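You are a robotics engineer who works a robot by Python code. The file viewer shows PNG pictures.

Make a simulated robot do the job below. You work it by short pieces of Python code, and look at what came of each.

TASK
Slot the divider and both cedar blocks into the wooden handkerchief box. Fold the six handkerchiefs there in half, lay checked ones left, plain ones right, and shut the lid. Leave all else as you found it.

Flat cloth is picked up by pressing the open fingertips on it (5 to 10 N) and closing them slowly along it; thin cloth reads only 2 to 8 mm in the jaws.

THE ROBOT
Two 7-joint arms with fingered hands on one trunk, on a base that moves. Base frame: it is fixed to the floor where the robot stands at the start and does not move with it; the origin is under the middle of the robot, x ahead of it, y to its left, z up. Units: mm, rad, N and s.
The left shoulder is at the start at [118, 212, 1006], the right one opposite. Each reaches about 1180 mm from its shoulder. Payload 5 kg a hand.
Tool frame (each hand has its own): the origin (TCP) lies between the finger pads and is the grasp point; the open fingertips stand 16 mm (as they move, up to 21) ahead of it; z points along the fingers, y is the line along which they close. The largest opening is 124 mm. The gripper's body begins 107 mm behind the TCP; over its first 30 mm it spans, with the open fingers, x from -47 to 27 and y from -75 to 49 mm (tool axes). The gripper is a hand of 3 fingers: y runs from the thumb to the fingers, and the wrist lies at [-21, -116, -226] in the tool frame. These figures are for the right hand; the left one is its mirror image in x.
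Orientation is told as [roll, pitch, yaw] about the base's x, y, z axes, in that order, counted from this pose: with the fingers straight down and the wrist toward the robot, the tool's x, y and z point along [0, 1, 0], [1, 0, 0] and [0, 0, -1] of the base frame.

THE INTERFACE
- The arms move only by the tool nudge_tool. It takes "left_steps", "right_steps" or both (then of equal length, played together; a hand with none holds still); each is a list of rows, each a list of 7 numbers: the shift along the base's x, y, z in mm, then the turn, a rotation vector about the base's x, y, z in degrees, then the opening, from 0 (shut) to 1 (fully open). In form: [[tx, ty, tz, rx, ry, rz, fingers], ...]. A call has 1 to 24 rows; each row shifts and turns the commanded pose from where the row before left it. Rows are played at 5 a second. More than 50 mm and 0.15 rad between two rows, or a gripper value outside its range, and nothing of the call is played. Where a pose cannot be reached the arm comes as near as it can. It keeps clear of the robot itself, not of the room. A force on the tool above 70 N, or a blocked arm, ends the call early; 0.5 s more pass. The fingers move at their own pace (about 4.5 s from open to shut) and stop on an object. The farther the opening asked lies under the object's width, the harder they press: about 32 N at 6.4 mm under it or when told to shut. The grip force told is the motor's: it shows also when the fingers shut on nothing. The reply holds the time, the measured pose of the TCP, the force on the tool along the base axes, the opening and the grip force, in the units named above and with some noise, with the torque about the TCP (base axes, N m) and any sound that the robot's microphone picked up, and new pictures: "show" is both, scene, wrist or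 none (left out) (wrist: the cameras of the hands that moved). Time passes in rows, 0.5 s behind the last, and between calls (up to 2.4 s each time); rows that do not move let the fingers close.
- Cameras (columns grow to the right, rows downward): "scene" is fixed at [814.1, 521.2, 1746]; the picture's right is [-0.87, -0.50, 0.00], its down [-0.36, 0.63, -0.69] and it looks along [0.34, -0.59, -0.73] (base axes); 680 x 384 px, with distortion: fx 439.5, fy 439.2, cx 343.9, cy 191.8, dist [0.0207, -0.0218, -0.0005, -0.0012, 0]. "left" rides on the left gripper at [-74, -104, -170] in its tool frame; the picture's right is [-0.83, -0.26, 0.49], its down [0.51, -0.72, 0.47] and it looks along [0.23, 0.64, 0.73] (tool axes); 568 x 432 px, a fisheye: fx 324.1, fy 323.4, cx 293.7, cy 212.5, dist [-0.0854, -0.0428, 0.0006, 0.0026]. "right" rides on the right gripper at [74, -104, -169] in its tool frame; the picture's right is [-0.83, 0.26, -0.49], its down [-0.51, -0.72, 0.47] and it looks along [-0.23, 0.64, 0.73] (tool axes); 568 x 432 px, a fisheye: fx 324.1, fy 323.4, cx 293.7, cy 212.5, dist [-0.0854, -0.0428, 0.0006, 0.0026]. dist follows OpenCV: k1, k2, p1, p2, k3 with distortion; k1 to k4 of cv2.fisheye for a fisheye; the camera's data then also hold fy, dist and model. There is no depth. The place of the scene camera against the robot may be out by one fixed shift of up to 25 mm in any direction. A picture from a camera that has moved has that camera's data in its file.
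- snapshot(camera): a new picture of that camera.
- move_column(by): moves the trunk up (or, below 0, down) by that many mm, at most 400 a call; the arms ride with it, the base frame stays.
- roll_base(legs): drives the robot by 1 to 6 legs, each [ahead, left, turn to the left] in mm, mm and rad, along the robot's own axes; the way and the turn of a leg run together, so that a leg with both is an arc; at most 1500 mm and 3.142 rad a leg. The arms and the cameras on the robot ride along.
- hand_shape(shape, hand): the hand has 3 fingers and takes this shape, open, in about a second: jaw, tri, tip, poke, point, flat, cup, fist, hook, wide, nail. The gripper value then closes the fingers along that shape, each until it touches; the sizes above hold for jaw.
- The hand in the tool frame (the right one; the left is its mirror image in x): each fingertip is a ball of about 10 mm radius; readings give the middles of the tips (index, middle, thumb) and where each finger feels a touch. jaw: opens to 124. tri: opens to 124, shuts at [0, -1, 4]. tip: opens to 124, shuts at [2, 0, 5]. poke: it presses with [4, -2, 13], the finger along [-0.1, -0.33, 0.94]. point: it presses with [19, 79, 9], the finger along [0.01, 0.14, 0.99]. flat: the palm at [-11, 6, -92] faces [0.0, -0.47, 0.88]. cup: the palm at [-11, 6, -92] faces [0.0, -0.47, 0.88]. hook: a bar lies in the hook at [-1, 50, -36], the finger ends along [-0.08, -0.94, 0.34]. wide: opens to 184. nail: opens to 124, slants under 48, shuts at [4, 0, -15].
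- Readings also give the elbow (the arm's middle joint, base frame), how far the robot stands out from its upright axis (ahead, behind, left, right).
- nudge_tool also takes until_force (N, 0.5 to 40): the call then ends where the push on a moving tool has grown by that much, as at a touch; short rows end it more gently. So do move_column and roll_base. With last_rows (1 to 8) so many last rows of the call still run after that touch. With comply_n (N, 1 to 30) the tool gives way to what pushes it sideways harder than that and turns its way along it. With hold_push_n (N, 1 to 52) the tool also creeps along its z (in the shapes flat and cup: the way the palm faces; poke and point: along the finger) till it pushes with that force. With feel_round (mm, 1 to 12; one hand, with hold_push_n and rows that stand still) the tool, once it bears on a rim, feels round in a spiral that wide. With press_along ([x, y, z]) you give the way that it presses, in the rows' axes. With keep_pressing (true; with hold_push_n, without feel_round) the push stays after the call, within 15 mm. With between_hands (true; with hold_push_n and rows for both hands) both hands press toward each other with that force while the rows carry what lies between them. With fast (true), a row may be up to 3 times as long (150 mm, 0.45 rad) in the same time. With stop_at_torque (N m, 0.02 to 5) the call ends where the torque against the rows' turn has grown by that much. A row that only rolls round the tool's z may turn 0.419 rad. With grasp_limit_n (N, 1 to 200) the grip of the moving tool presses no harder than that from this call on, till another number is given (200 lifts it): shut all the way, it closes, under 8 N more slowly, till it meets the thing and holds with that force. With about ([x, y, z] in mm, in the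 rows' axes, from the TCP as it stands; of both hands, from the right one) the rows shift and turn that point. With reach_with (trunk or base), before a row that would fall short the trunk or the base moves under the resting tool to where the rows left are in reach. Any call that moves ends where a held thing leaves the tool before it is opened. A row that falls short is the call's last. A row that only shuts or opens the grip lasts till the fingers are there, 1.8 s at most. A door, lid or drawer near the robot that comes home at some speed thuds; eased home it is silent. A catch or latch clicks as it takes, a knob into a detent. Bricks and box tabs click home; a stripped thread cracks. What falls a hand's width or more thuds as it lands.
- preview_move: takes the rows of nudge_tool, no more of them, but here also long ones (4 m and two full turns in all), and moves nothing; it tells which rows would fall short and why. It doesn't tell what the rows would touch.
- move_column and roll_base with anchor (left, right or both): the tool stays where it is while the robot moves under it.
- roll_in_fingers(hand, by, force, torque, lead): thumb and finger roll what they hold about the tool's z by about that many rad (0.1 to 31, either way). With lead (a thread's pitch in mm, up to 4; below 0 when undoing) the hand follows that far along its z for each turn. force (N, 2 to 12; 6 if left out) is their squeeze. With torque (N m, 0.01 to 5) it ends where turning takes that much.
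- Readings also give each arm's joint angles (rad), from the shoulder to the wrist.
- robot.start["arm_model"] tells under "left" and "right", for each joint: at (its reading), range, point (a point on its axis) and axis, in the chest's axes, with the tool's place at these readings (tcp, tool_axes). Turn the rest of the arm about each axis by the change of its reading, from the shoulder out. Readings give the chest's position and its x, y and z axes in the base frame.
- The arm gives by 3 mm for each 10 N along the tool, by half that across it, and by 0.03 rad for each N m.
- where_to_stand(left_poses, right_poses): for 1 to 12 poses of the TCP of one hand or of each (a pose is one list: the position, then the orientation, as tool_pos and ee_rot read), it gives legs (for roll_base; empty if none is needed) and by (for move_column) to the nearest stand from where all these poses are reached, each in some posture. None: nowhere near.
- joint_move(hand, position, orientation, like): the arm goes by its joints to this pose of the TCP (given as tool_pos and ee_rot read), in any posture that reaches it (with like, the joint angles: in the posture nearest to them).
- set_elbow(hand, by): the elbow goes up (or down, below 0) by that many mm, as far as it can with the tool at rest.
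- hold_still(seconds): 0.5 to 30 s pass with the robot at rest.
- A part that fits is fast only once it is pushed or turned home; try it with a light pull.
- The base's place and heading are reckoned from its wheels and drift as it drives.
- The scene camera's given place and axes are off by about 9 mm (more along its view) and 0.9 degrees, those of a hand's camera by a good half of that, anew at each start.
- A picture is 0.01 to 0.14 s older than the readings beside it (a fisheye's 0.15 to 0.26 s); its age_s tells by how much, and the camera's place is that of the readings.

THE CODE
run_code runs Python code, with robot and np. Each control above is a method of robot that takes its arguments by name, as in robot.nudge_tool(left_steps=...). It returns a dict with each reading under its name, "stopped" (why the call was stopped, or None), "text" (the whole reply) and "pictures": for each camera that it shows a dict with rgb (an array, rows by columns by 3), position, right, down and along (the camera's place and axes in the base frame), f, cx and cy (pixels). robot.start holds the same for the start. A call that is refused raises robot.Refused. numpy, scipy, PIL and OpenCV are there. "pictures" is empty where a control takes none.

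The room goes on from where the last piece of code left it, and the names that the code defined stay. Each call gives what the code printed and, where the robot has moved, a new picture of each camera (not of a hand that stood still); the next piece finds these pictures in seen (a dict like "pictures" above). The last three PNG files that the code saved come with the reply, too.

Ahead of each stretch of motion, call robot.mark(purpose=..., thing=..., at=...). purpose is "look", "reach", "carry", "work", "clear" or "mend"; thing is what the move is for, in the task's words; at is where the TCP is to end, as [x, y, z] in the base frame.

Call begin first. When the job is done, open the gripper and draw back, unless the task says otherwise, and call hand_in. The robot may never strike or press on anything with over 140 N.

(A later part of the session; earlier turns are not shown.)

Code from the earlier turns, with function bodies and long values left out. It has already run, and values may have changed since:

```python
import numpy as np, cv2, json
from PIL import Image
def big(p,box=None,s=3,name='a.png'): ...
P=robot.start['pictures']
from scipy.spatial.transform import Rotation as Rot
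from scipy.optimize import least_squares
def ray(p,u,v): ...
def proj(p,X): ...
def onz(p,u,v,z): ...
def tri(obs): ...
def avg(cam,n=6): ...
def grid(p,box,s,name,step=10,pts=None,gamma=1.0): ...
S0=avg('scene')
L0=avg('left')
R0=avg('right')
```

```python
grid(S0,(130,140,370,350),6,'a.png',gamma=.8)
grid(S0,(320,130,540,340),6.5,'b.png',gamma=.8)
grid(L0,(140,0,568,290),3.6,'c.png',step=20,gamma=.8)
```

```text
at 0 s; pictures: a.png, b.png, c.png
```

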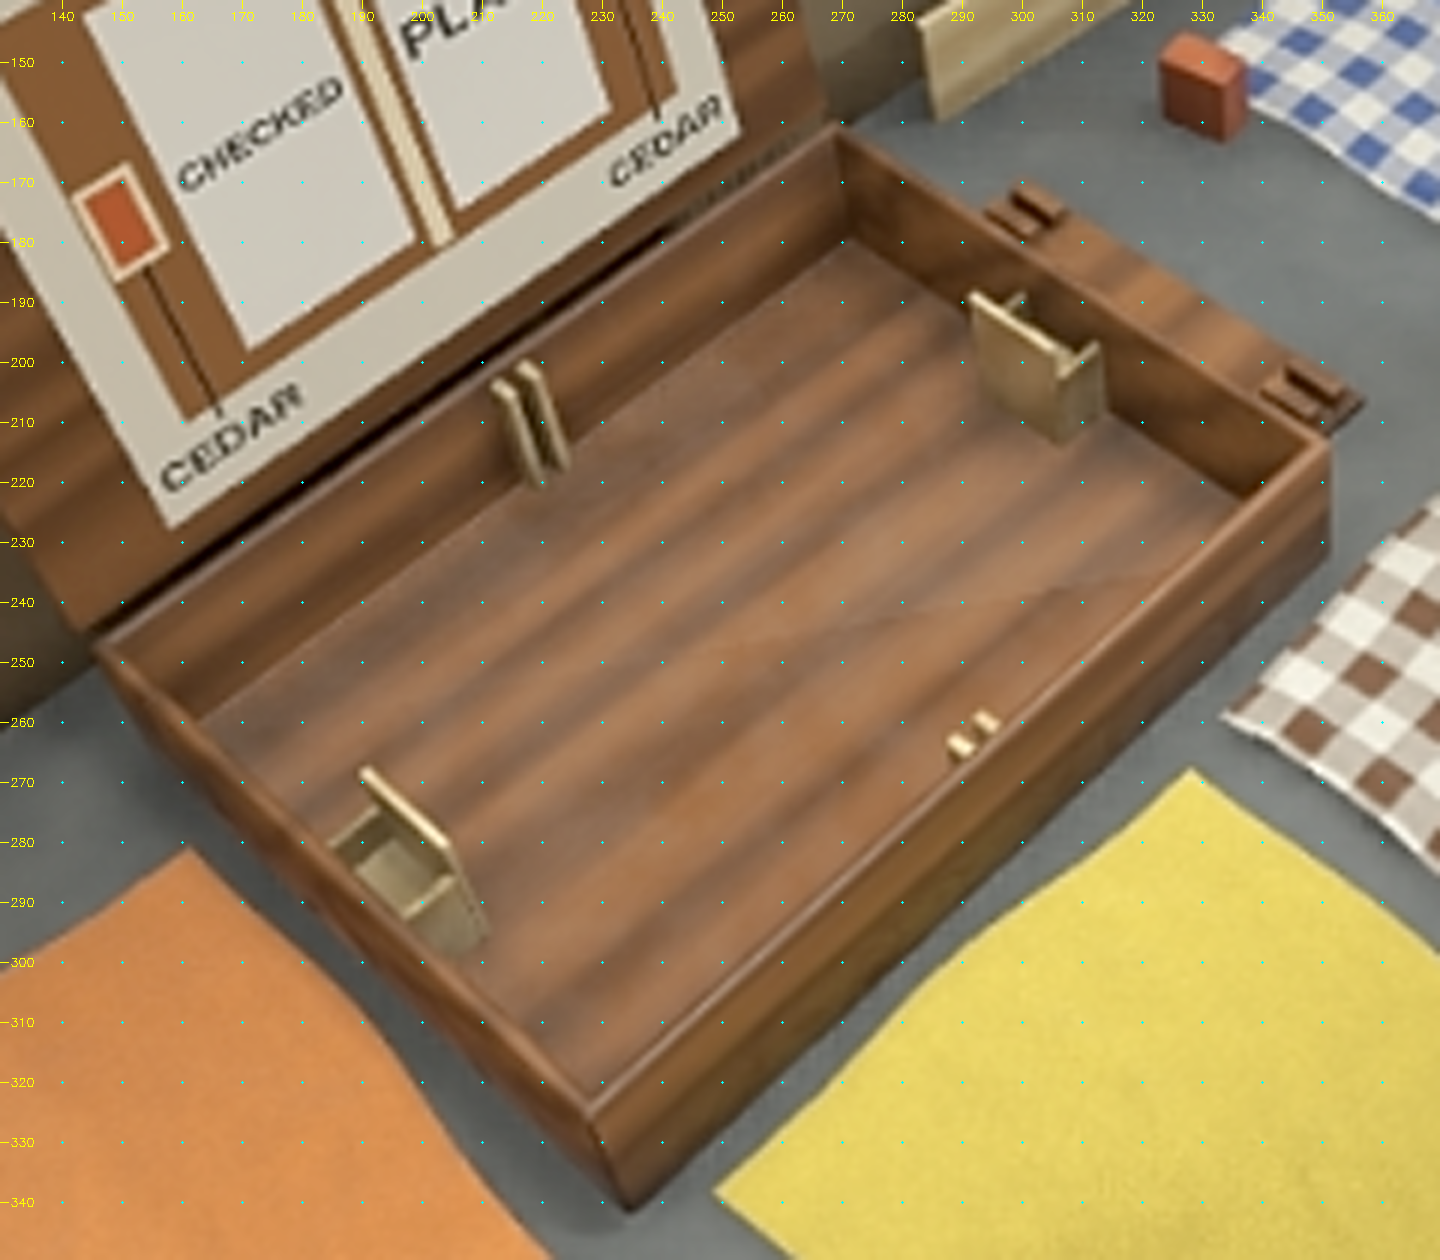

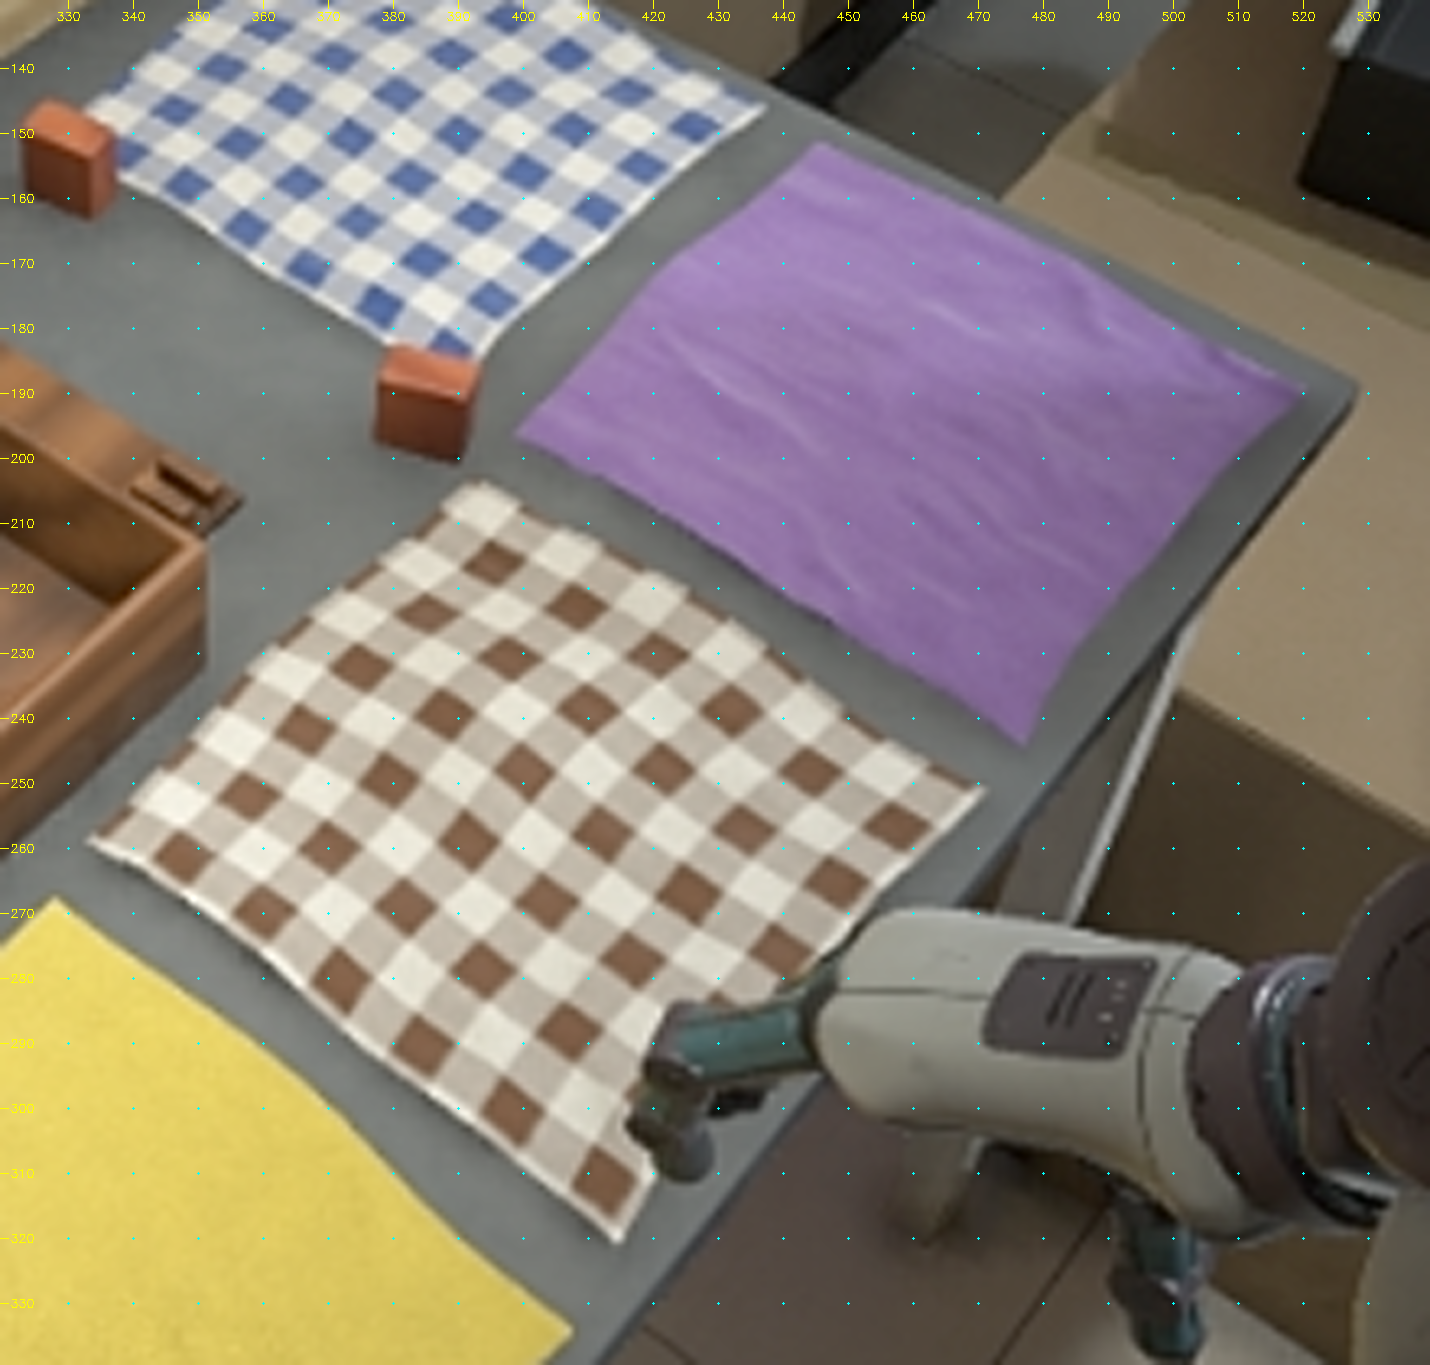

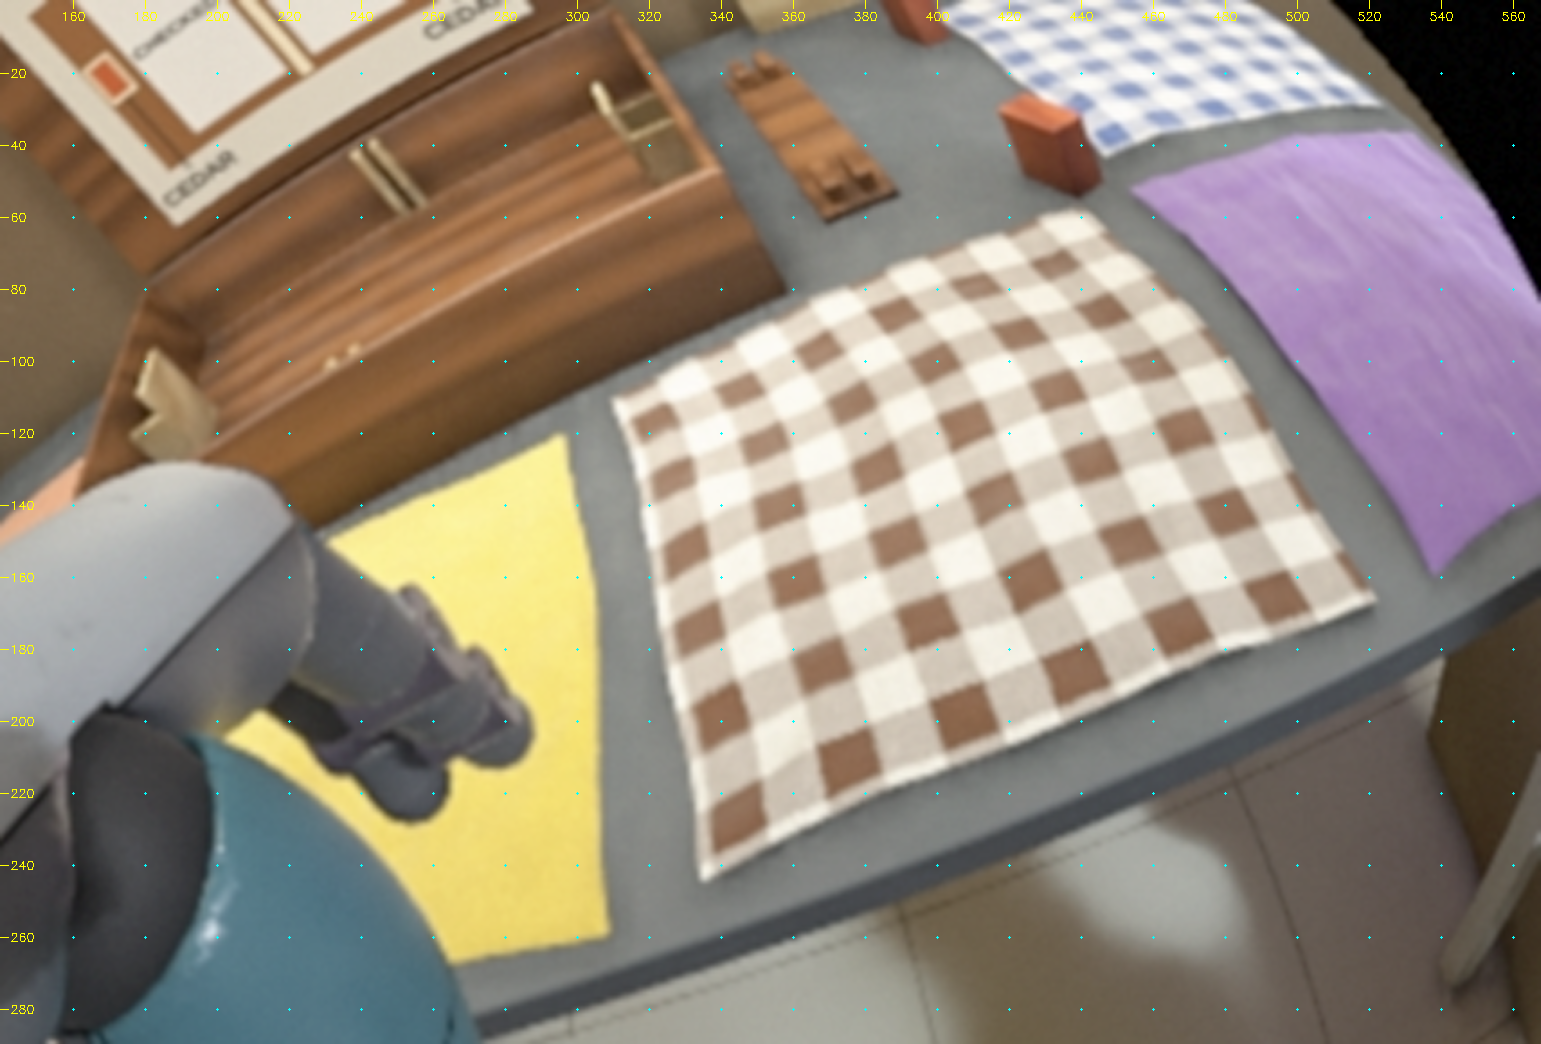

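```python
pts={
'br_fl':dict(S=(333.2,259),L=(309.7,110.3),R=(128.5,22.7)),
'br_nl':dict(S=(414.6,320.8),L=(334.7,244.5),R=(52,62.5)),
'br_nr':dict(S=(471.5,251),L=(522,166.5),R=(95.5,112)),
'br_fr':dict(S=(393,203),L=(441,57.5),R=(187.5,62)),
'pu_fl':dict(S=(398.5,196.3),L=(453.3,52),R=(197.8,68)),
'pu_nl':dict(S=(477.3,244.3),L=(538.5,159.7),R=(104.5,122)),
'pu_nr':dict(S=(520.5,189.5),R=(212.3,218.8)),
'pu_fr':dict(S=(445.7,151.2),R=(289.3,138)),
'bl_nr':dict(S=(437.5,145.8),L=(524,29),R=(298.3,133.5)),
'bl_nl':dict(L=(446.5,43.5),R=(209.3,65.5)),
'ye_fr':dict(S=(328,267.5),L=(296.5,120),R=(122.3,21)),
'ye_nr':dict(S=(407.7,334.2),L=(308.7,259),R=(47.5,59.8)),
'box_frb':dict(S=(351.3,232),L=(358,81),R=(154.5,32.3)),
'box_frt':dict(S=(351,212.5),L=(340,46.5),R=(164,9)),
'tab_nr':dict(S=(528.8,188.8),R=(219,240)),
'div_bl':dict(S=(286,160),L=(351,8.8),R=(250.7,21)),
'div_tl':dict(S=(282.7,143),R=(260.7,4.7)),
'div_tr':dict(S=(350,101.5),R=(336.3,57.5)),
'div_br':dict(S=(350.7,118.7),R=(323,73.7)),
'rack':dict(S=(357,206.5),L=(389,53),R=(186.5,40)),
'lab_bl':dict(S=(158,227.7),L=(188.7,62.3)),
'lab_br':dict(S=(253.3,161.7),L=(288,3.5)),
'rib_bl':dict(S=(212.5,203.7),L=(238,42)),
'rib_br':dict(S=(217,200.7),L=(243.3,39)),
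'rib_fl':dict(S=(289.8,264),L=(231.5,100.5)),
'rib_fr':dict(S=(294,259.8),L=(238,97)),
'pkR_far':dict(S=(291.7,188.8),L=(305,23)),
'pkL_far':dict(S=(190.7,268.3),L=(182,97)),
}
cams={'S':S0,'L':L0,'R':R0}
def adj(p,x):
    q=dict(p);Rm=Rot.from_rotvec(x[3:6]).as_matrix()
    q['position']=p['position']+x[:3]
    for k in('right','down','along'): q[k]=Rm@p[k]
    return q
def bundle(cams,pts,sig,flat=(),verbose=True):
    cn=list(cams);pn=list(pts)
    X0=np.array([tri([(cams[c],*uv) for c,uv in pts[n].items()])[0] for n in pn])
    def res(x):
        cs={c:adj(cams[c],x[6*i:6*i+6]) for i,c in enumerate(cn)}
        X=x[6*len(cn):-1].reshape(-1,3);r=[]
        for i,c in enumerate(cn):
            r+=list(x[6*i:6*i+3]/sig[c][0])+list(x[6*i+3:6*i+6]/np.radians(sig[c][1]))
        for j,n in enumerate(pn):
            for c,uv in pts[n].items(): r+=list((proj(cs[c],X[j])[0]-uv)/.6)
            if n in flat: r.append((X[j,2]-x[-1])/1.5)
        return np.array(r)
    s=least_squares(res,np.r_[np.zeros(6*len(cn)),X0.ravel(),750],loss='soft_l1',x_scale='jac')
    x=s.x;cs={c:adj(cams[c],x[6*i:6*i+6]) for i,c in enumerate(cn)}
    X=dict(zip(pn,x[6*len(cn):-1].reshape(-1,3)))
    if verbose:
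        for i,c in enumerate(cn): print(c,x[6*i:6*i+3],np.degrees(x[6*i+3:6*i+6]).round(2).tolist())
        for n in pn: print(n,X[n],[round(float(np.linalg.norm(proj(cs[c],X[n])[0]-uv)),1) for c,uv in pts[n].items()])
        print('z',x[-1])
    return cs,X,x
flat=[n for n in pts if n[:3] in('br_','pu_','bl_','ye_')]
cs,X,xx=bundle(cams,pts,{'S':(14,.6),'L':(4,.35),'R':(4,.35)},flat)
```

```text
S [-18.    5.  -19.2] [0.86, -0.11, -0.06]
L [-2.9  1.7  0. ] [0.13, -0.04, -0.03]
R [ 5.7 -2.2  0.9] [0.11, 0.09, -0.38]
br_fl [1137.4    2.7  796.9] [0.1, 0.2, 0.3]
br_nl [892.   55.3 796.7] [0.3, 0.1, 0.3]
br_nr [ 844.1 -190.2  797.2] [0.5, 0.2, 0.1]
br_fr [1087.2 -240.6  796.8] [0.1, 0.2, 0.2]
pu_fl [1084.9 -270.4  797.2] [0.1, 0.2, 0.2]
pu_nl [ 837.3 -220.8  796. ] [0.3, 0.2, 0.4]
pu_nr [ 791.6 -465.2  796.8] [0.2, 0.1]
pu_fr [1037.5 -514.9  797. ] [0.2, 0.2]
bl_nr [1068.8 -527.3  796.2] [0.1, 0.2, 0.4]
bl_nl [1117.1 -282.3  796.1] [0.2, 0.3]
ye_fr [1136.    29.9  796.1] [0.2, 0.2, 0.1]
ye_nr [892.7  90.8 795.9] [0.2, 0.1, 0.2]
box_frb [1140.2  -94.7  796. ] [0.2, 0.2, 0.4]
box_frt [1141.7  -96.8  870.7] [0.6, 0.1, 0.6]
tab_nr [ 771.4 -488.   789.3] [0.1, 0.1]
div_bl [1450.7 -238.5  796.2] [0.1, 0.1, 0.1]
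div_tl [1453.3 -237.5  864.4] [0.0, 0.0]
div_tr [1381.5 -517.4  862.5] [0.1, 0.1]
div_br [1377.9 -516.   795.5] [0.4, 0.3]
rack [1170.  -179.9  796.2] [0.2, 0.2, 0.2]
lab_bl [1512.   187.5  895. ] [0.0, 0.0]
lab_br [1456.1 -107.1  892.8] [0.5, 0.6]
rib_bl [1470.4   51.   868.2] [0.3, 0.3]
rib_br [1468.4   36.2  867.1] [0.1, 0.1]
rib_fl [1192.4  102.5  868.3] [0.7, 0.4]
rib_fr [1189.9   89.1  868. ] [0.2, 0.2]
pkR_far [1322.1  -94.1  868.7] [0.1, 0.1]
pkL_far [1382.1  224.9  868.7] [0.1, 0.1]
z 796.5734130958506
at 0 s; pictures: none, as the robot has not moved
```

```python
S=cs['S'];ZT=795.
def ortho(p,z,xr,yr,s=1.,name=None,step=50,frame=None):
    # picture up = +x, picture right = -y
    xs=np.arange(xr[1],xr[0],-1/s);ys=np.arange(yr[1],yr[0],-1/s)
    YY,XX=np.meshgrid(ys,xs)
    Pw=np.stack([XX.ravel(),YY.ravel(),np.full(XX.size,z)],1)
    if frame is not None: Pw=frame(Pw)
    uv=proj(p,Pw).astype(np.float32).reshape(*XX.shape,2)
    im=cv2.remap(p['rgb'],uv[...,0],uv[...,1],cv2.INTER_CUBIC)
    if step:
        for x in np.arange(np.ceil(xr[0]/step)*step,xr[1],step):
            r=int(round((xr[1]-x)*s));cv2.putText(im,str(int(x)),(2,r+4),0,.4,(255,255,0),1)
            for y in np.arange(np.ceil(yr[0]/step)*step,yr[1],step):
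                c=int(round((yr[1]-y)*s));cv2.circle(im,(c,r),1,(0,255,255),-1)
        for y in np.arange(np.ceil(yr[0]/step)*step,yr[1],step):
            c=int(round((yr[1]-y)*s));cv2.putText(im,str(int(y)),(c-12,12),0,.4,(255,255,0),1)
    if name: Image.fromarray(im).save(name)
    return im
ortho(S,796,(720,1680),(-620,760),1.1,'a.png')
for n,uv in dict(fl=(227.7,325),fr=(351,212.5),bl=(145.3,248),br=(269,160)).items(): print('box top',n,onz(S,*uv,871))
for n,uv in dict(fl=(235,341.7),fr=(351.3,232)).items(): print('box bot',n,onz(S,*uv,795))
for n,uv in dict(t_fl=(30.5,334),t_fr=(355,101),t_nr=(528.8,188.8),or_fr=(161,281),or_fl=(59,355),or_nr=(222,350),red_fr=(237.5,353),ye_fl=(248.5,338),bl_fr=(376,114)).items(): print(n,onz(S,*uv,796))
grid(S0,(0,240,300,384),5,'b.png',gamma=.8)
grid(S0,(60,40,290,260),6,'c.png',gamma=.8)
```

```text
box top fl [1216.9  291.3  871. ]
box top fr [1143.   -98.1  871. ]
box top bl [1513.5  236.5  871. ]
box top br [1440. -153.  871.]
box bot fl [1214.9  292.8  795. ]
box bot fr [1140.2  -95.1  795. ]
t_fl [1620.9  503.2  796. ]
t_fr [1412.3 -608.5  796. ]
t_nr [ 771.8 -481.3  796. ]
or_fr [1468.8  262.1  796. ]
or_fl [1524.1  502.5  796. ]
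or_nr [1227.   321.4  796. ]
red_fr [1193.6  310.   796. ]
ye_fl [1194.   271.8  796. ]
bl_fr [1313.5 -578.3  796. ]
at 0 s; pictures: a.png, b.png, c.png
```

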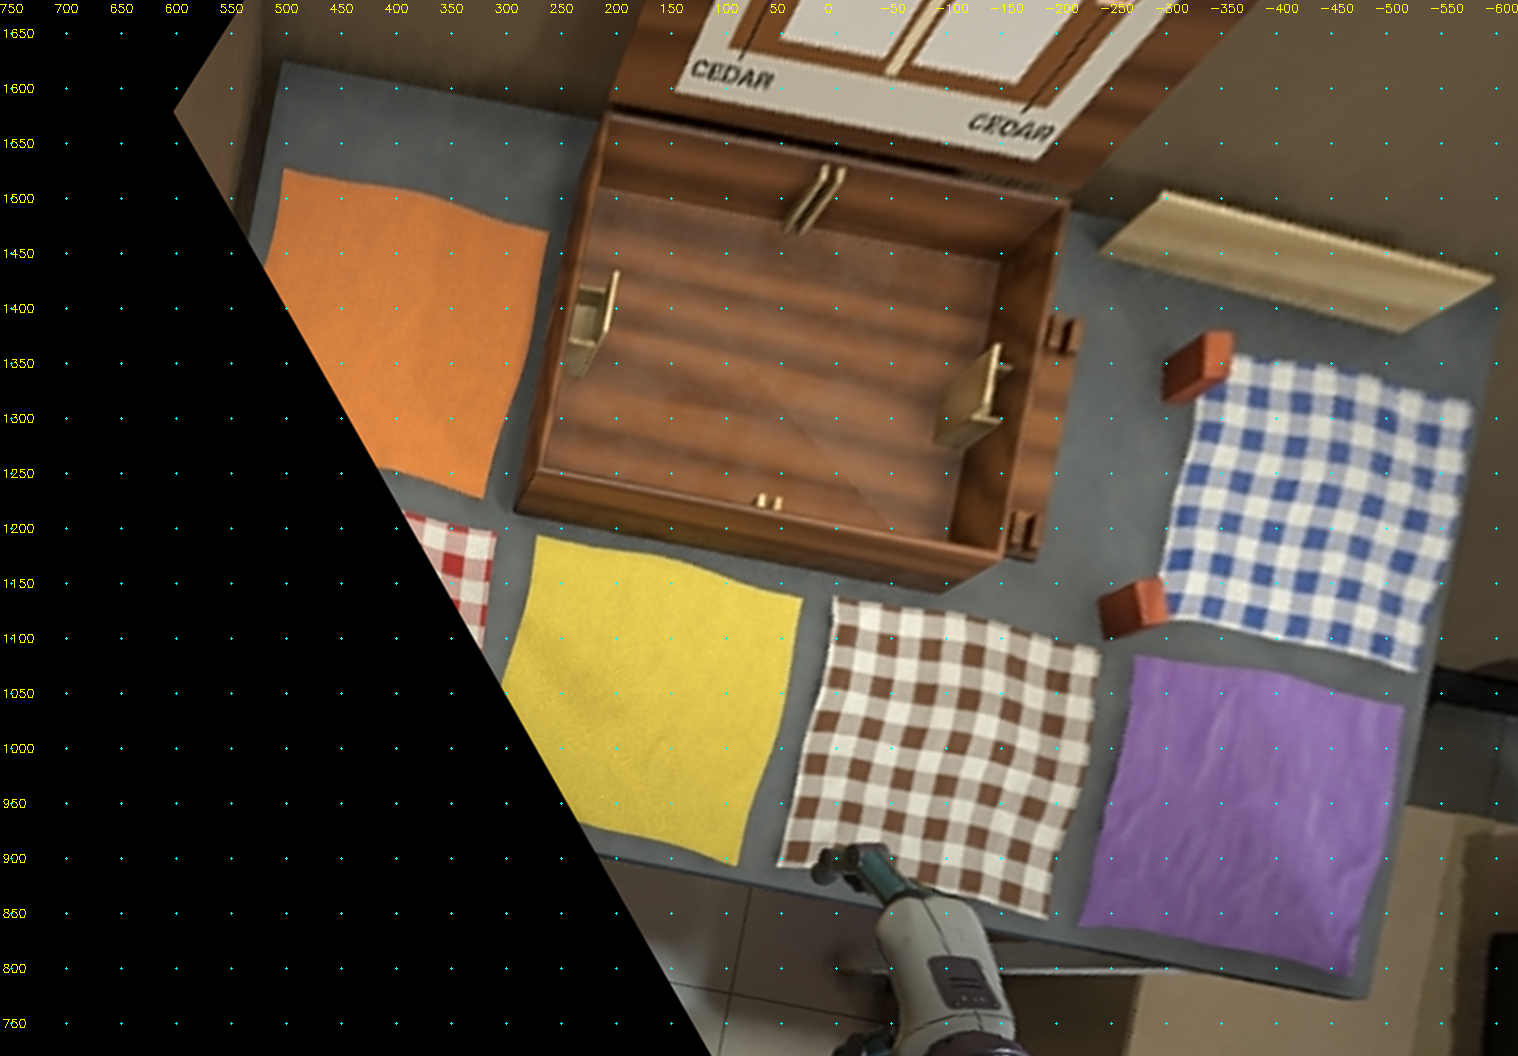

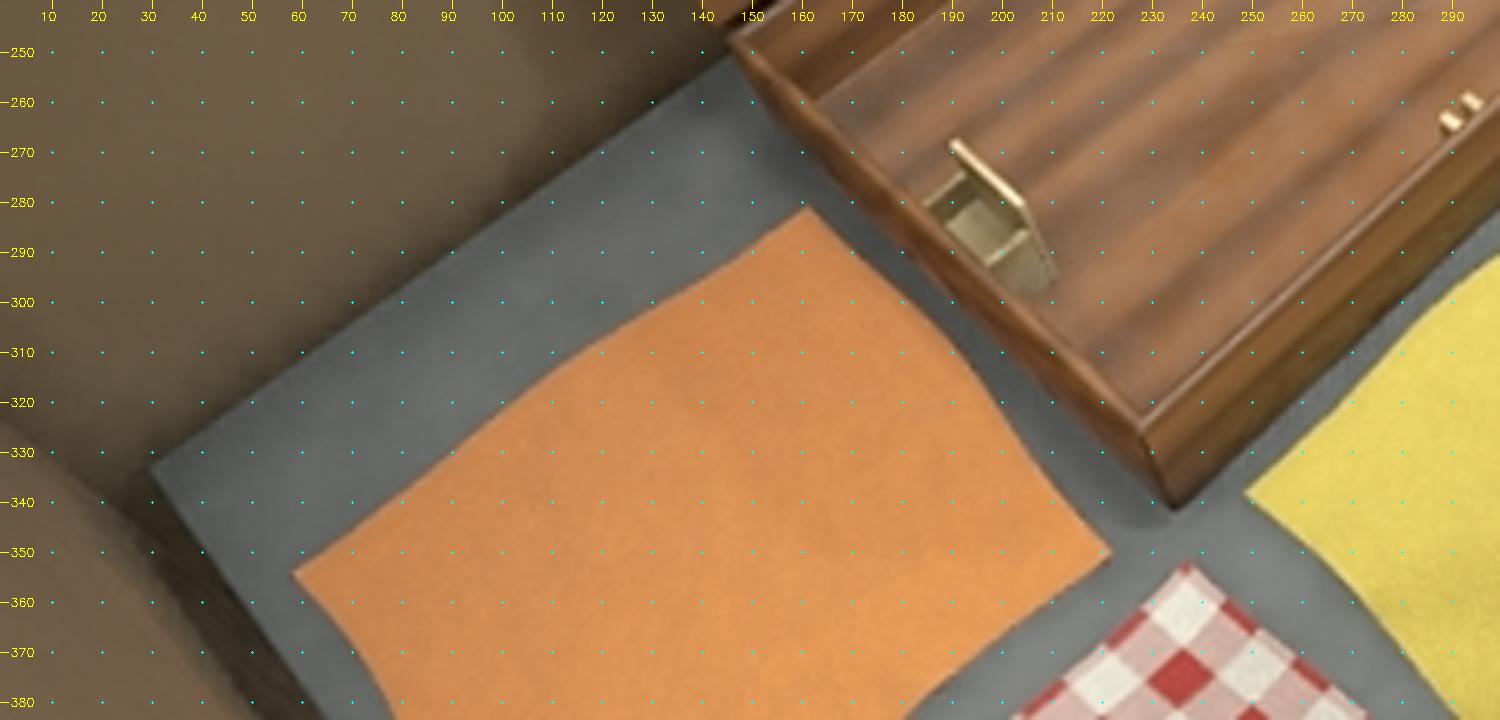

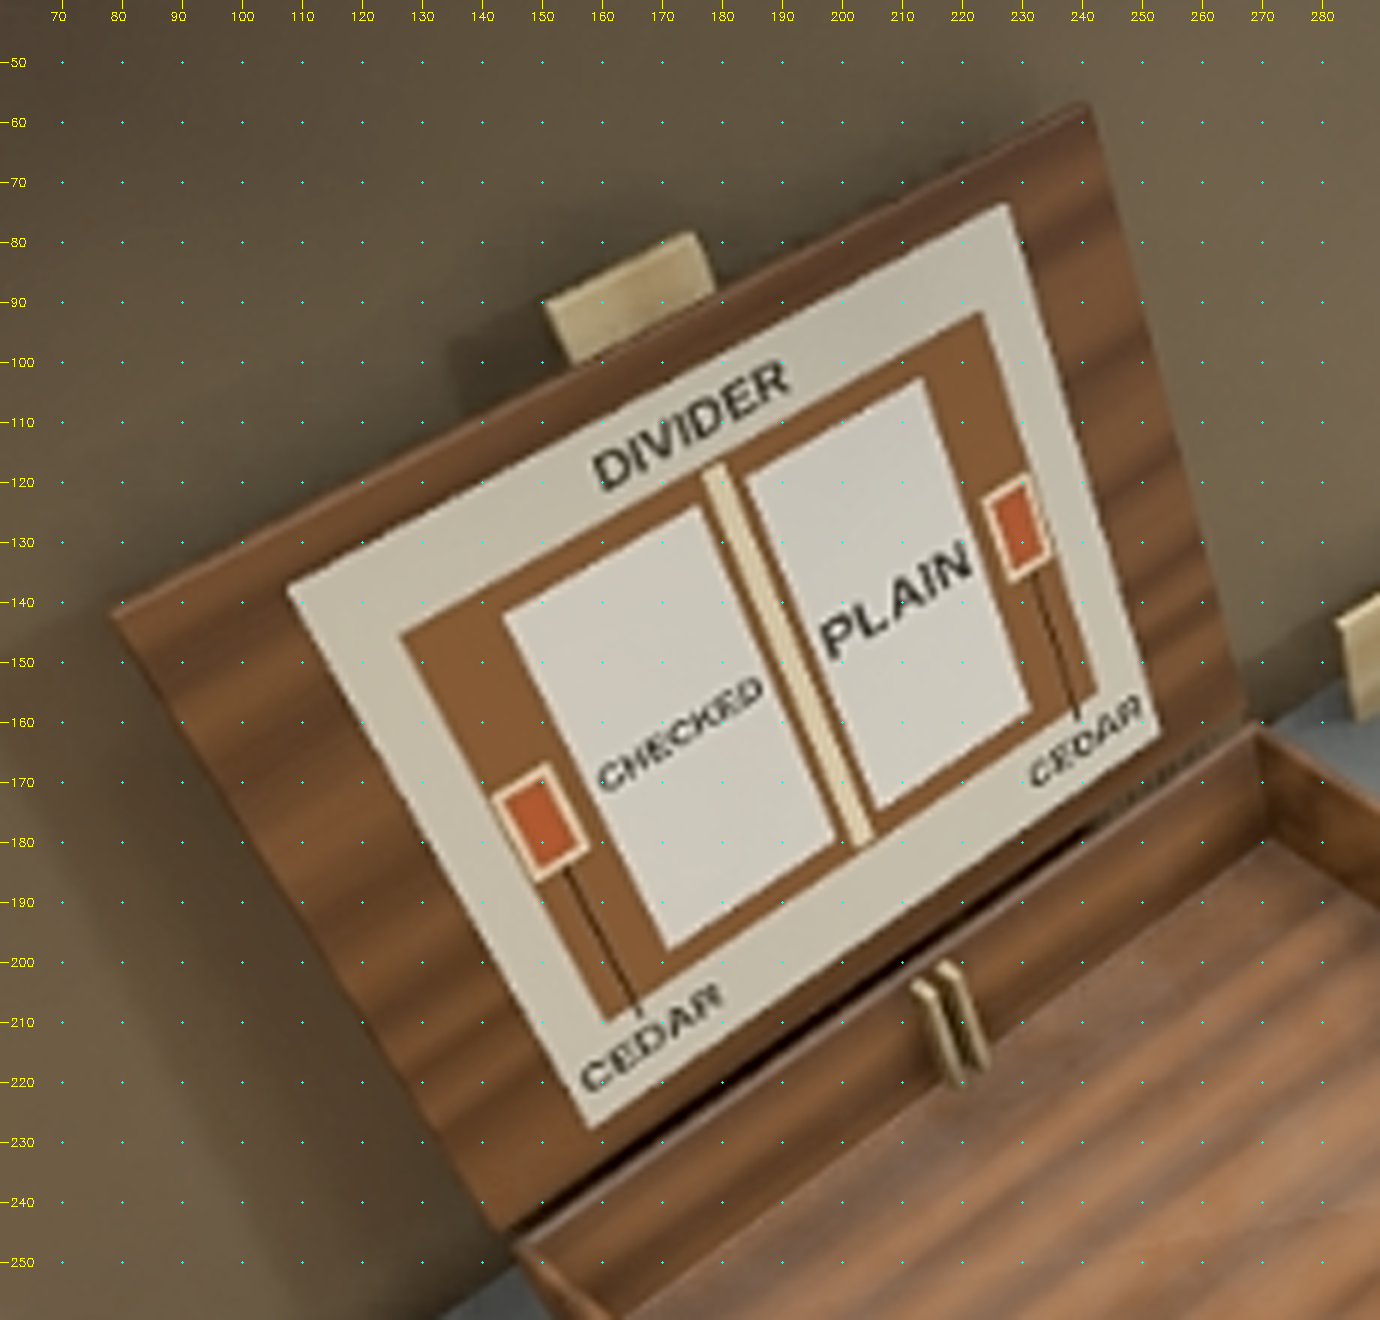

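```python
PSI=np.radians(-10.7);O=np.array([1328.3,69.2,0.])
def Rz(t): return np.array([[np.cos(t),-np.sin(t),0],[np.sin(t),np.cos(t),0],[0,0,1.]])
def W(p): return np.array(p,float)@Rz(PSI).T+O
def T(p): return (np.array(p,float)-O)@Rz(PSI)
for n in X: print(n,T(X[n]))
for n,uv in dict(fl=(227.7,325),fr=(351,212.5),bl=(145.3,248),br=(269,160)).items(): print('box top',n,T(onz(S,*uv,871)))
def onb(p,u,v,b):
    o,d=ray(p,u,v);o=T(o);d=d@Rz(PSI);return o+d*(b-o[1])/d[1]
def ona(p,u,v,a):
    o,d=ray(p,u,v);o=T(o);d=d@Rz(PSI);return o+d*(a-o[0])/d[0]
print('lid',onb(S,78,142,198),onb(S,241.5,56.5,-198),onb(S,143,245,198),onb(S,267.5,159,-198))
print('label',onb(S,107.5,138,150),onb(S,227.5,73.3,-150))
print('tab',onb(S,150.5,90,30),onb(S,175.5,78,-30),onb(S,155,100.5,30),onb(S,179,88,-30))
for n,uv in dict(t_fl=(30.5,334),t_fr=(355,101),t_nr=(528.8,188.8),t_n=(410,340),or_fr=(161,281),or_fl=(59,355),or_nr=(222,350),red_fr=(237.5,353),ye_fl=(248.5,338),bl_fr=(376,114)).items(): print(n,T(onz(S,*uv,796)))
print('robot',T([0,0,0]))
grid(S0,(400,0,680,384),3.8,'a.png',step=20,gamma=.6)
grid(R0,(0,0,568,432),2.6,'b.png',step=20,gamma=.7)
grid(L0,(0,0,568,432),2.6,'c.png',step=20,gamma=.7)
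```

```text
br_fl [-175.2 -100.8  796.9]
br_nl [-426.1  -94.7  796.7]
br_nr [-427.6 -344.8  797.2]
br_fr [-179.4 -349.2  796.8]
pu_fl [-176.2 -378.9  797.2]
pu_nl [-428.6 -376.1  796. ]
pu_nr [-428.2 -624.7  796.8]
pu_fr [-177.3 -627.9  797. ]
bl_nr [-144.2 -634.3  796.2]
bl_nl [-142.3 -384.6  796.1]
ye_fr [-181.6  -74.3  796.1]
ye_nr [-432.   -59.6  795.9]
box_frb [-154.4 -195.9  796. ]
box_frt [-152.5 -197.8  870.7]
tab_nr [-443.8 -650.9  789.3]
div_bl [ 177.4 -279.7  796.2]
div_tl [ 179.7 -278.2  864.4]
div_tr [ 161.1 -566.5  862.5]
div_br [ 157.4 -565.8  795.5]
rack [-109.3 -274.2  796.2]
lab_bl [158.5 150.3 895. ]
lab_br [ 158.3 -149.5  892.8]
rib_bl [143.    8.5 868.2]
rib_br [143.8  -6.4 867.1]
rib_fl [-139.7    7.5  868.3]
rib_fr [-139.7   -6.1  868. ]
pkR_far [  24.2 -161.6  868.7]
pkL_far [ 23.9 163.  868.7]
box top fl [-150.7  197.6  871. ]
box top fr [-151.  -198.8  871. ]
box top bl [150.9 198.8 871. ]
box top br [ 151.  -197.5  871. ]
lid [ 191.6  198.  1178.1] [ 183.5 -198.  1182.9] [160.  198.  874.1] [ 157.8 -198.   870.4]
label [ 183.   150.  1161.5] [ 182.6 -150.  1161.7]
tab [ 193.2   30.  1205.7] [ 193.5  -30.  1204.1] [ 191.5   30.  1180.6] [ 193.   -30.  1179.4]
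t_fl [207.  480.8 796. ]
t_fr [ 208.4 -650.3  796. ]
t_nr [-444.6 -644.2  796. ]
t_n [-443.1  -51.7  796. ]
or_fr [102.2 215.6 796. ]
or_fl [112.  462.1 796. ]
or_nr [-146.4  229.   796. ]
red_fr [-177.1  211.6  796. ]
ye_fl [-169.6  174.2  796. ]
bl_fr [ 105.7 -639.   796. ]
robot [-1292.4  -314.6     0. ]
at 0 s; pictures: a.png, b.png, c.png
```

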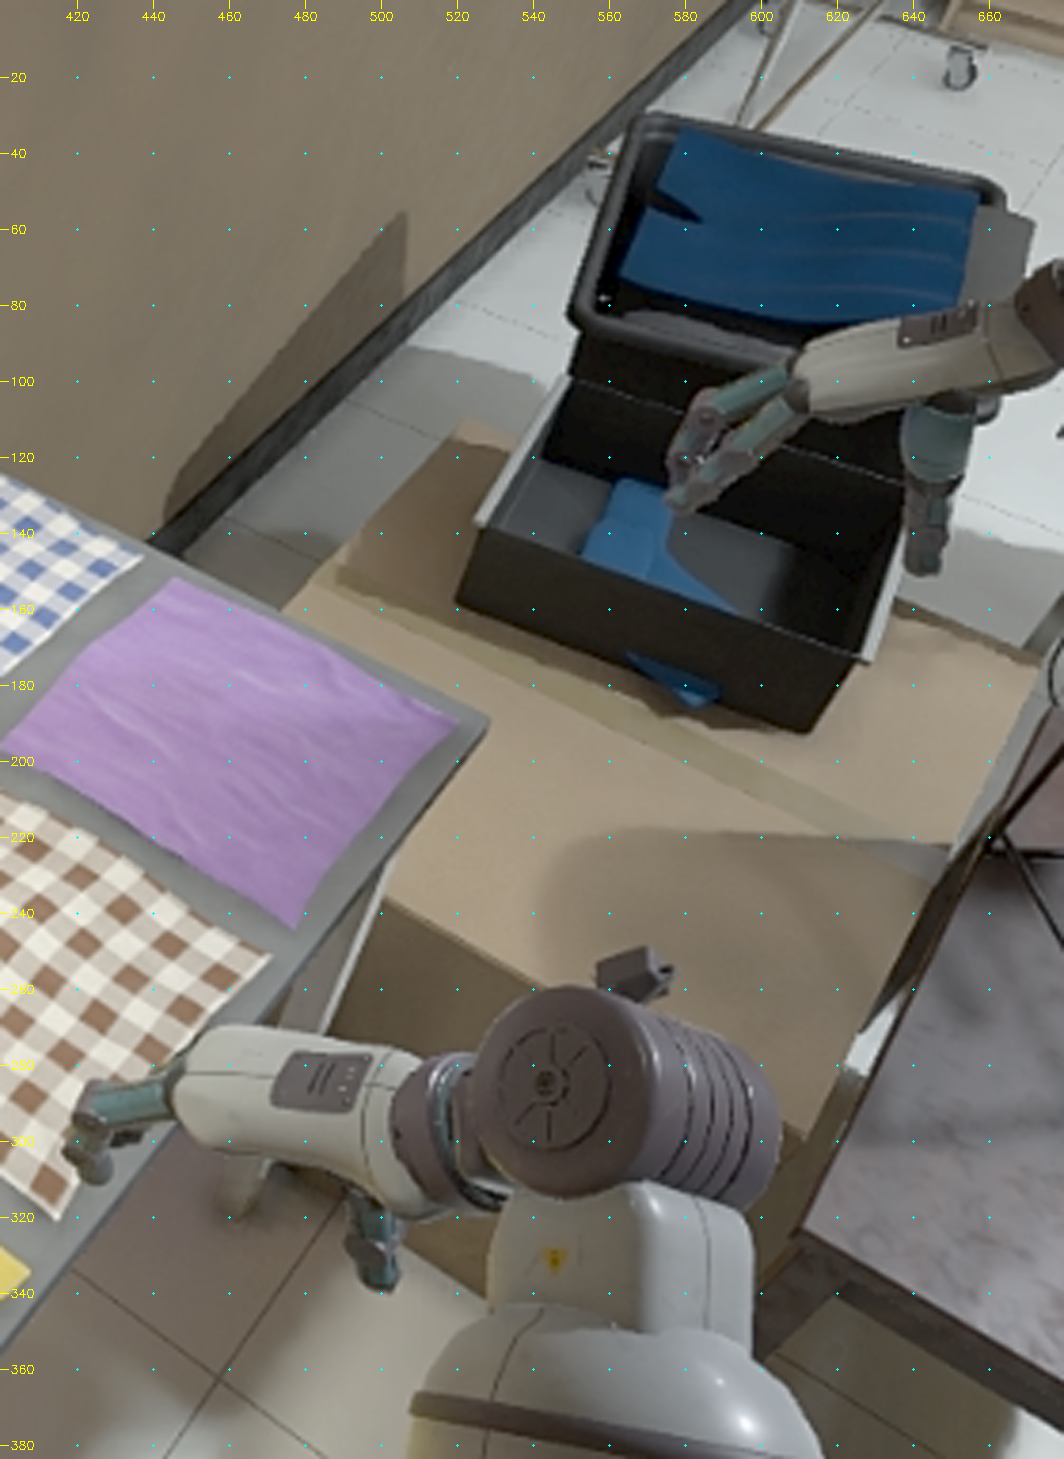

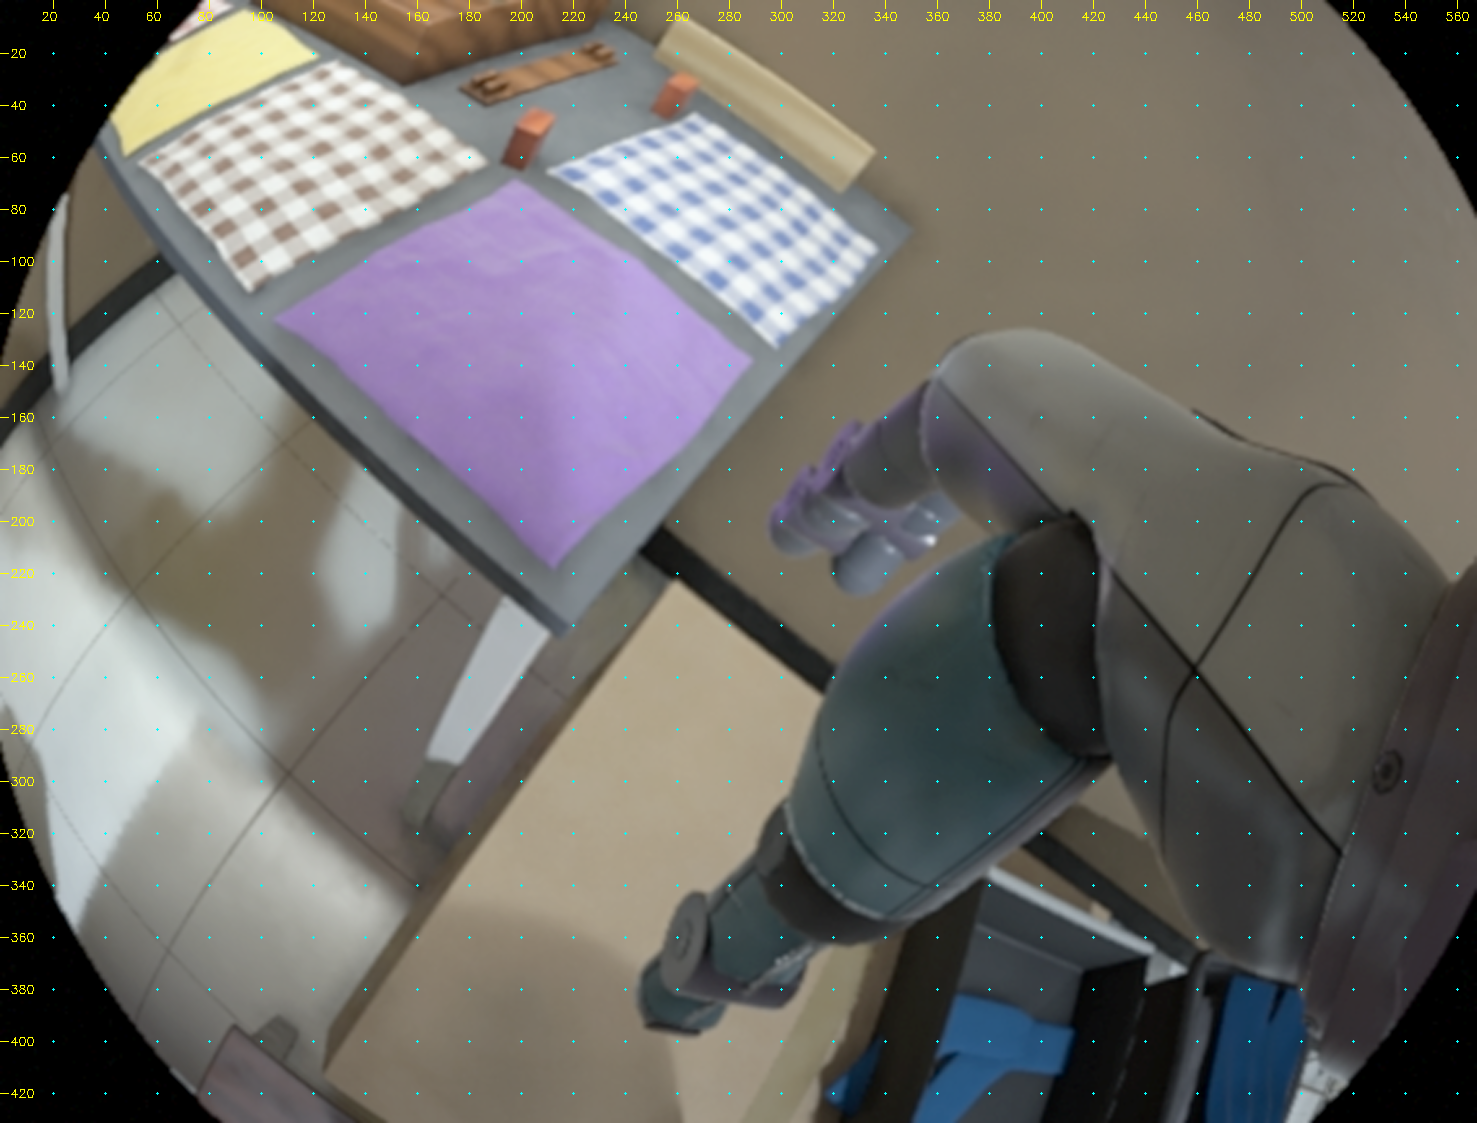

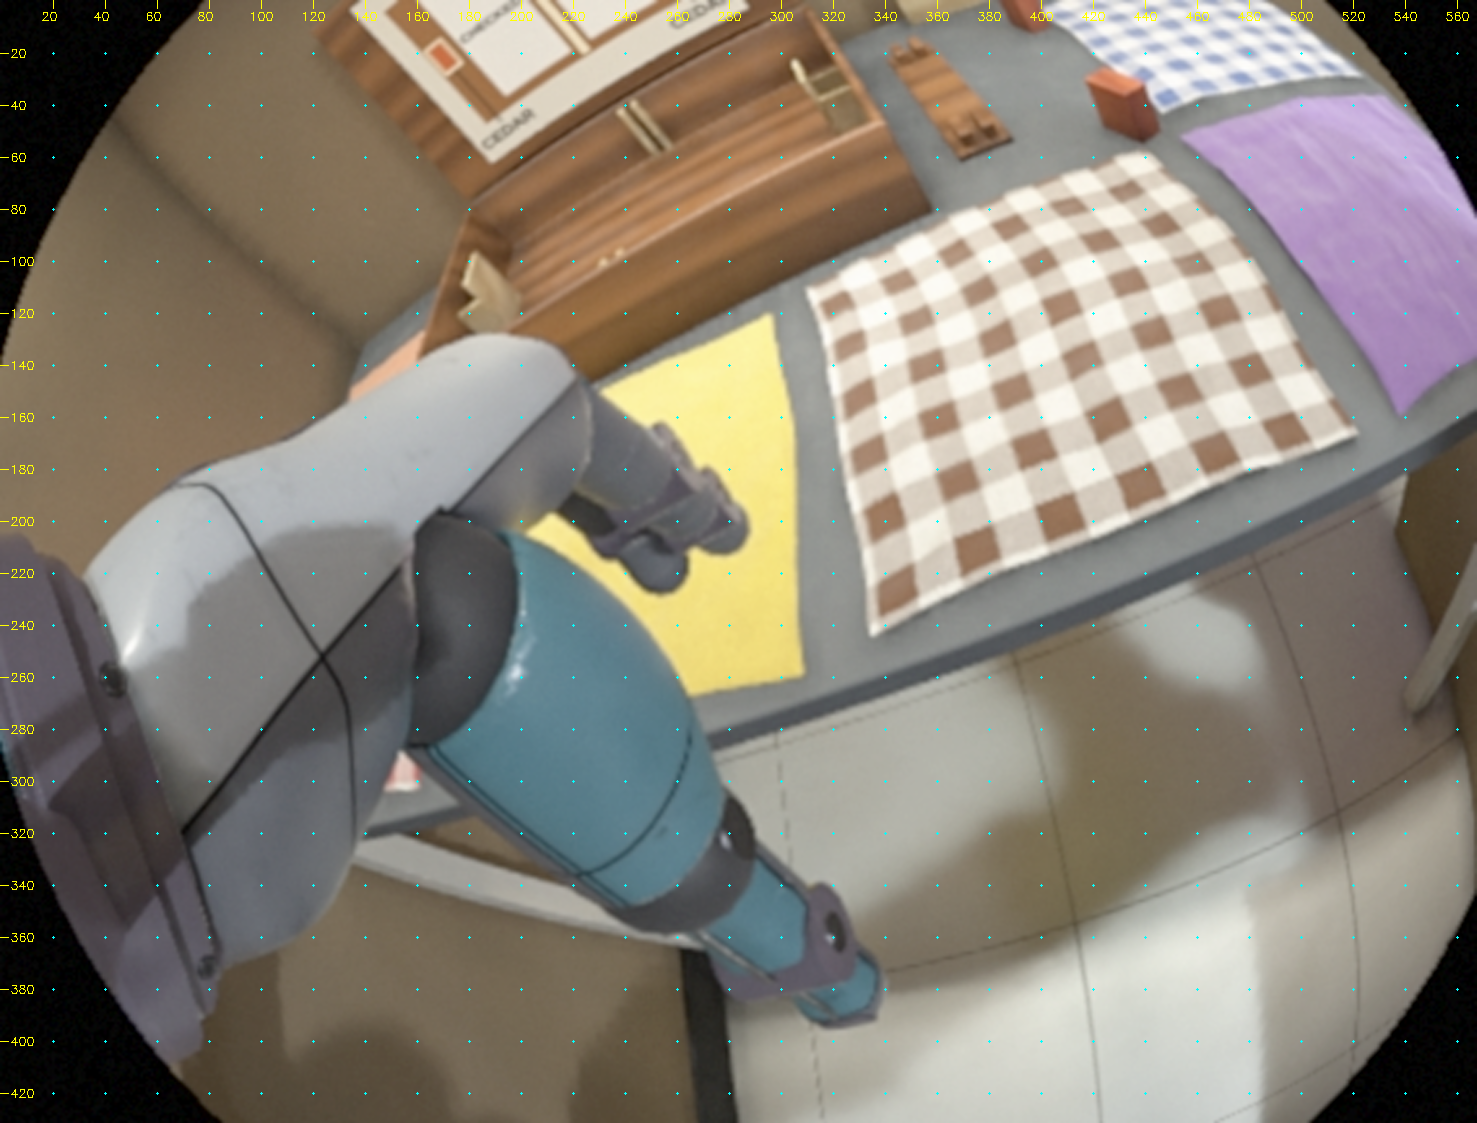

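```python
L=cs['L'];R=cs['R']
print('left wall floor',T(onz(L,279,375,0)),T(onz(L,283,428,0)),T(onz(R,67,104,0)),T(onz(R,27,143,0)))
print('back wall floor',T(onz(S,448,146,0)),T(onz(S,590,8,0)),T(onz(R,246,209,0)),T(onz(R,315,273,0)))
x,e=tri([(S,612,325),(R,89.5,394)]);print('cart corner',T(x),e)
print('cart',T(onz(S,665,187,x[2])),T(onz(S,679,360,x[2])))
for z in (300,400,500):
    print(z,'carton',T(onz(R,260,223,z)),T(onz(R,125,411,z)),'|',T(onz(S,501,237,z)),T(onz(S,610,300,z)),T(onz(S,519,111,z)))
x,e=tri([(S,463,320),(R,160,326),(L,544,274)]);print('leg',T(x),e)
print('left leg',T(onz(R,22,150,0)))
AM=robot.start['arm_model']
def fk(side,q,full=False):
    m=AM[side];Rm=np.eye(3);t=np.zeros(3);P=[];A=[]
    for i in range(7):
        p=Rm@np.array(m['point'][i])+t;a=Rm@np.array(m['axis'][i]);a/=np.linalg.norm(a)
        P.append(p);A.append(a)
        Ri=Rot.from_rotvec(a*(q[i]-m['at'][i])).as_matrix()
        Rm=Ri@Rm;t=Ri@(t-p)+p
    tcp=Rm@np.array(m['tcp'])+t;ax=Rm@np.array(m['tool_axes']).T
    return (tcp,ax,np.array(P),np.array(A)) if full else (tcp,ax)
st=robot.start
CA=np.array(st['chest axes']).T;CP=np.array(st['chest position'])
for s in('left','right'):
    tcp,ax,Pj,Aj=fk(s,st[s+'_joint angles'],True)
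    print(s,CA@tcp+CP);print((CA@ax).round(2).tolist());print(Pj@CA.T+CP)
    print('in tool',(Pj-tcp)@ax)
    print(np.linalg.norm(np.diff(Pj,axis=0),axis=1))
```

```text
left wall floor [-457.5  484.9    0. ] [-702.1  495.2    0. ] [-21.6 505.5   0. ] [-364.2  472.1    0. ]
back wall floor [  204.8 -1514.9     0. ] [  212.6 -3805.4     0. ] [ 232.3 -636.9    0. ] [  190.6 -1073.1     0. ]
cart corner [-815.4 -613.6  483.8] [3.7, 3.7]
cart [ -783.  -1320.5   483.8] [-999.4 -628.5  483.8]
300 carton [  -5.8 -710.5  300. ] [-807.5 -707.3  300. ] | [-387.6 -854.6  300. ] [-812.8 -849.2  300. ] [  -75.5 -1667.    300. ]
400 carton [ -81.2 -704.9  400. ] [-792.2 -702.1  400. ] | [-403.1 -770.2  400. ] [-798.5 -765.2  400. ] [ -112.8 -1525.6   400. ]
500 carton [-156.6 -699.2  500. ] [-777.  -696.8  500. ] | [-418.5 -685.7  500. ] [-784.1 -681.1  500. ] [ -150.1 -1384.3   500. ]
leg [-418.  -652.9  -85.5] [7.3, 12.4, 7.9]
left leg [-413.5  460.6    0. ]
left [804.   61.6 935.2]
[[-0.0, 1.0, -0.0], [1.0, 0.0, -0.0], [-0.0, -0.0, -1.0]]
[[ 118.3  127.8 1006.5]
 [ 118.3  211.6 1006.5]
 [ 235.8  293.3  996.2]
 [ 529.7  457.6  986.5]
 [ 603.8  345.6 1043.4]
 [ 689.    82.8 1161.1]
 [ 722.    82.9 1117. ]]
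in tool [[  68.8 -685.7  -68.9]
 [ 152.6 -685.4  -69. ]
 [ 233.9 -567.5  -59.3]
 [ 397.  -272.9  -50.8]
 [ 284.7 -199.5 -107.9]
 [  21.4 -115.7 -225.5]
 [  21.4  -82.6 -181.6]]
[ 83.8 143.5 336.8 145.8 300.3  55. ]
right [ 642.5 -526.6 1014.1]
[[-0.01, 1.0, -0.0], [1.0, 0.01, 0.01], [0.0, -0.0, -1.0]]
[[ 118.3 -128.1 1006.5]
 [ 118.3 -211.8 1006.5]
 [ 117.4 -355.  1016.9]
 [ 147.2 -688.  1057.6]
 [ 276.5 -666.2 1121.4]
 [ 526.8 -549.7 1239.5]
 [ 559.9 -549.3 1195.5]]
in tool [[ 401.5 -521.9    9.6]
 [ 317.8 -522.4    9.2]
 [ 174.7 -524.1   -1.9]
 [-158.3 -496.2  -44.3]
 [-137.  -366.8 -108. ]
 [ -21.3 -115.8 -225.4]
 [ -21.3  -82.7 -181.5]]
[ 83.7 143.6 336.8 145.8 300.2  55. ]
at 0 s; pictures: none, as the robot has not moved
```

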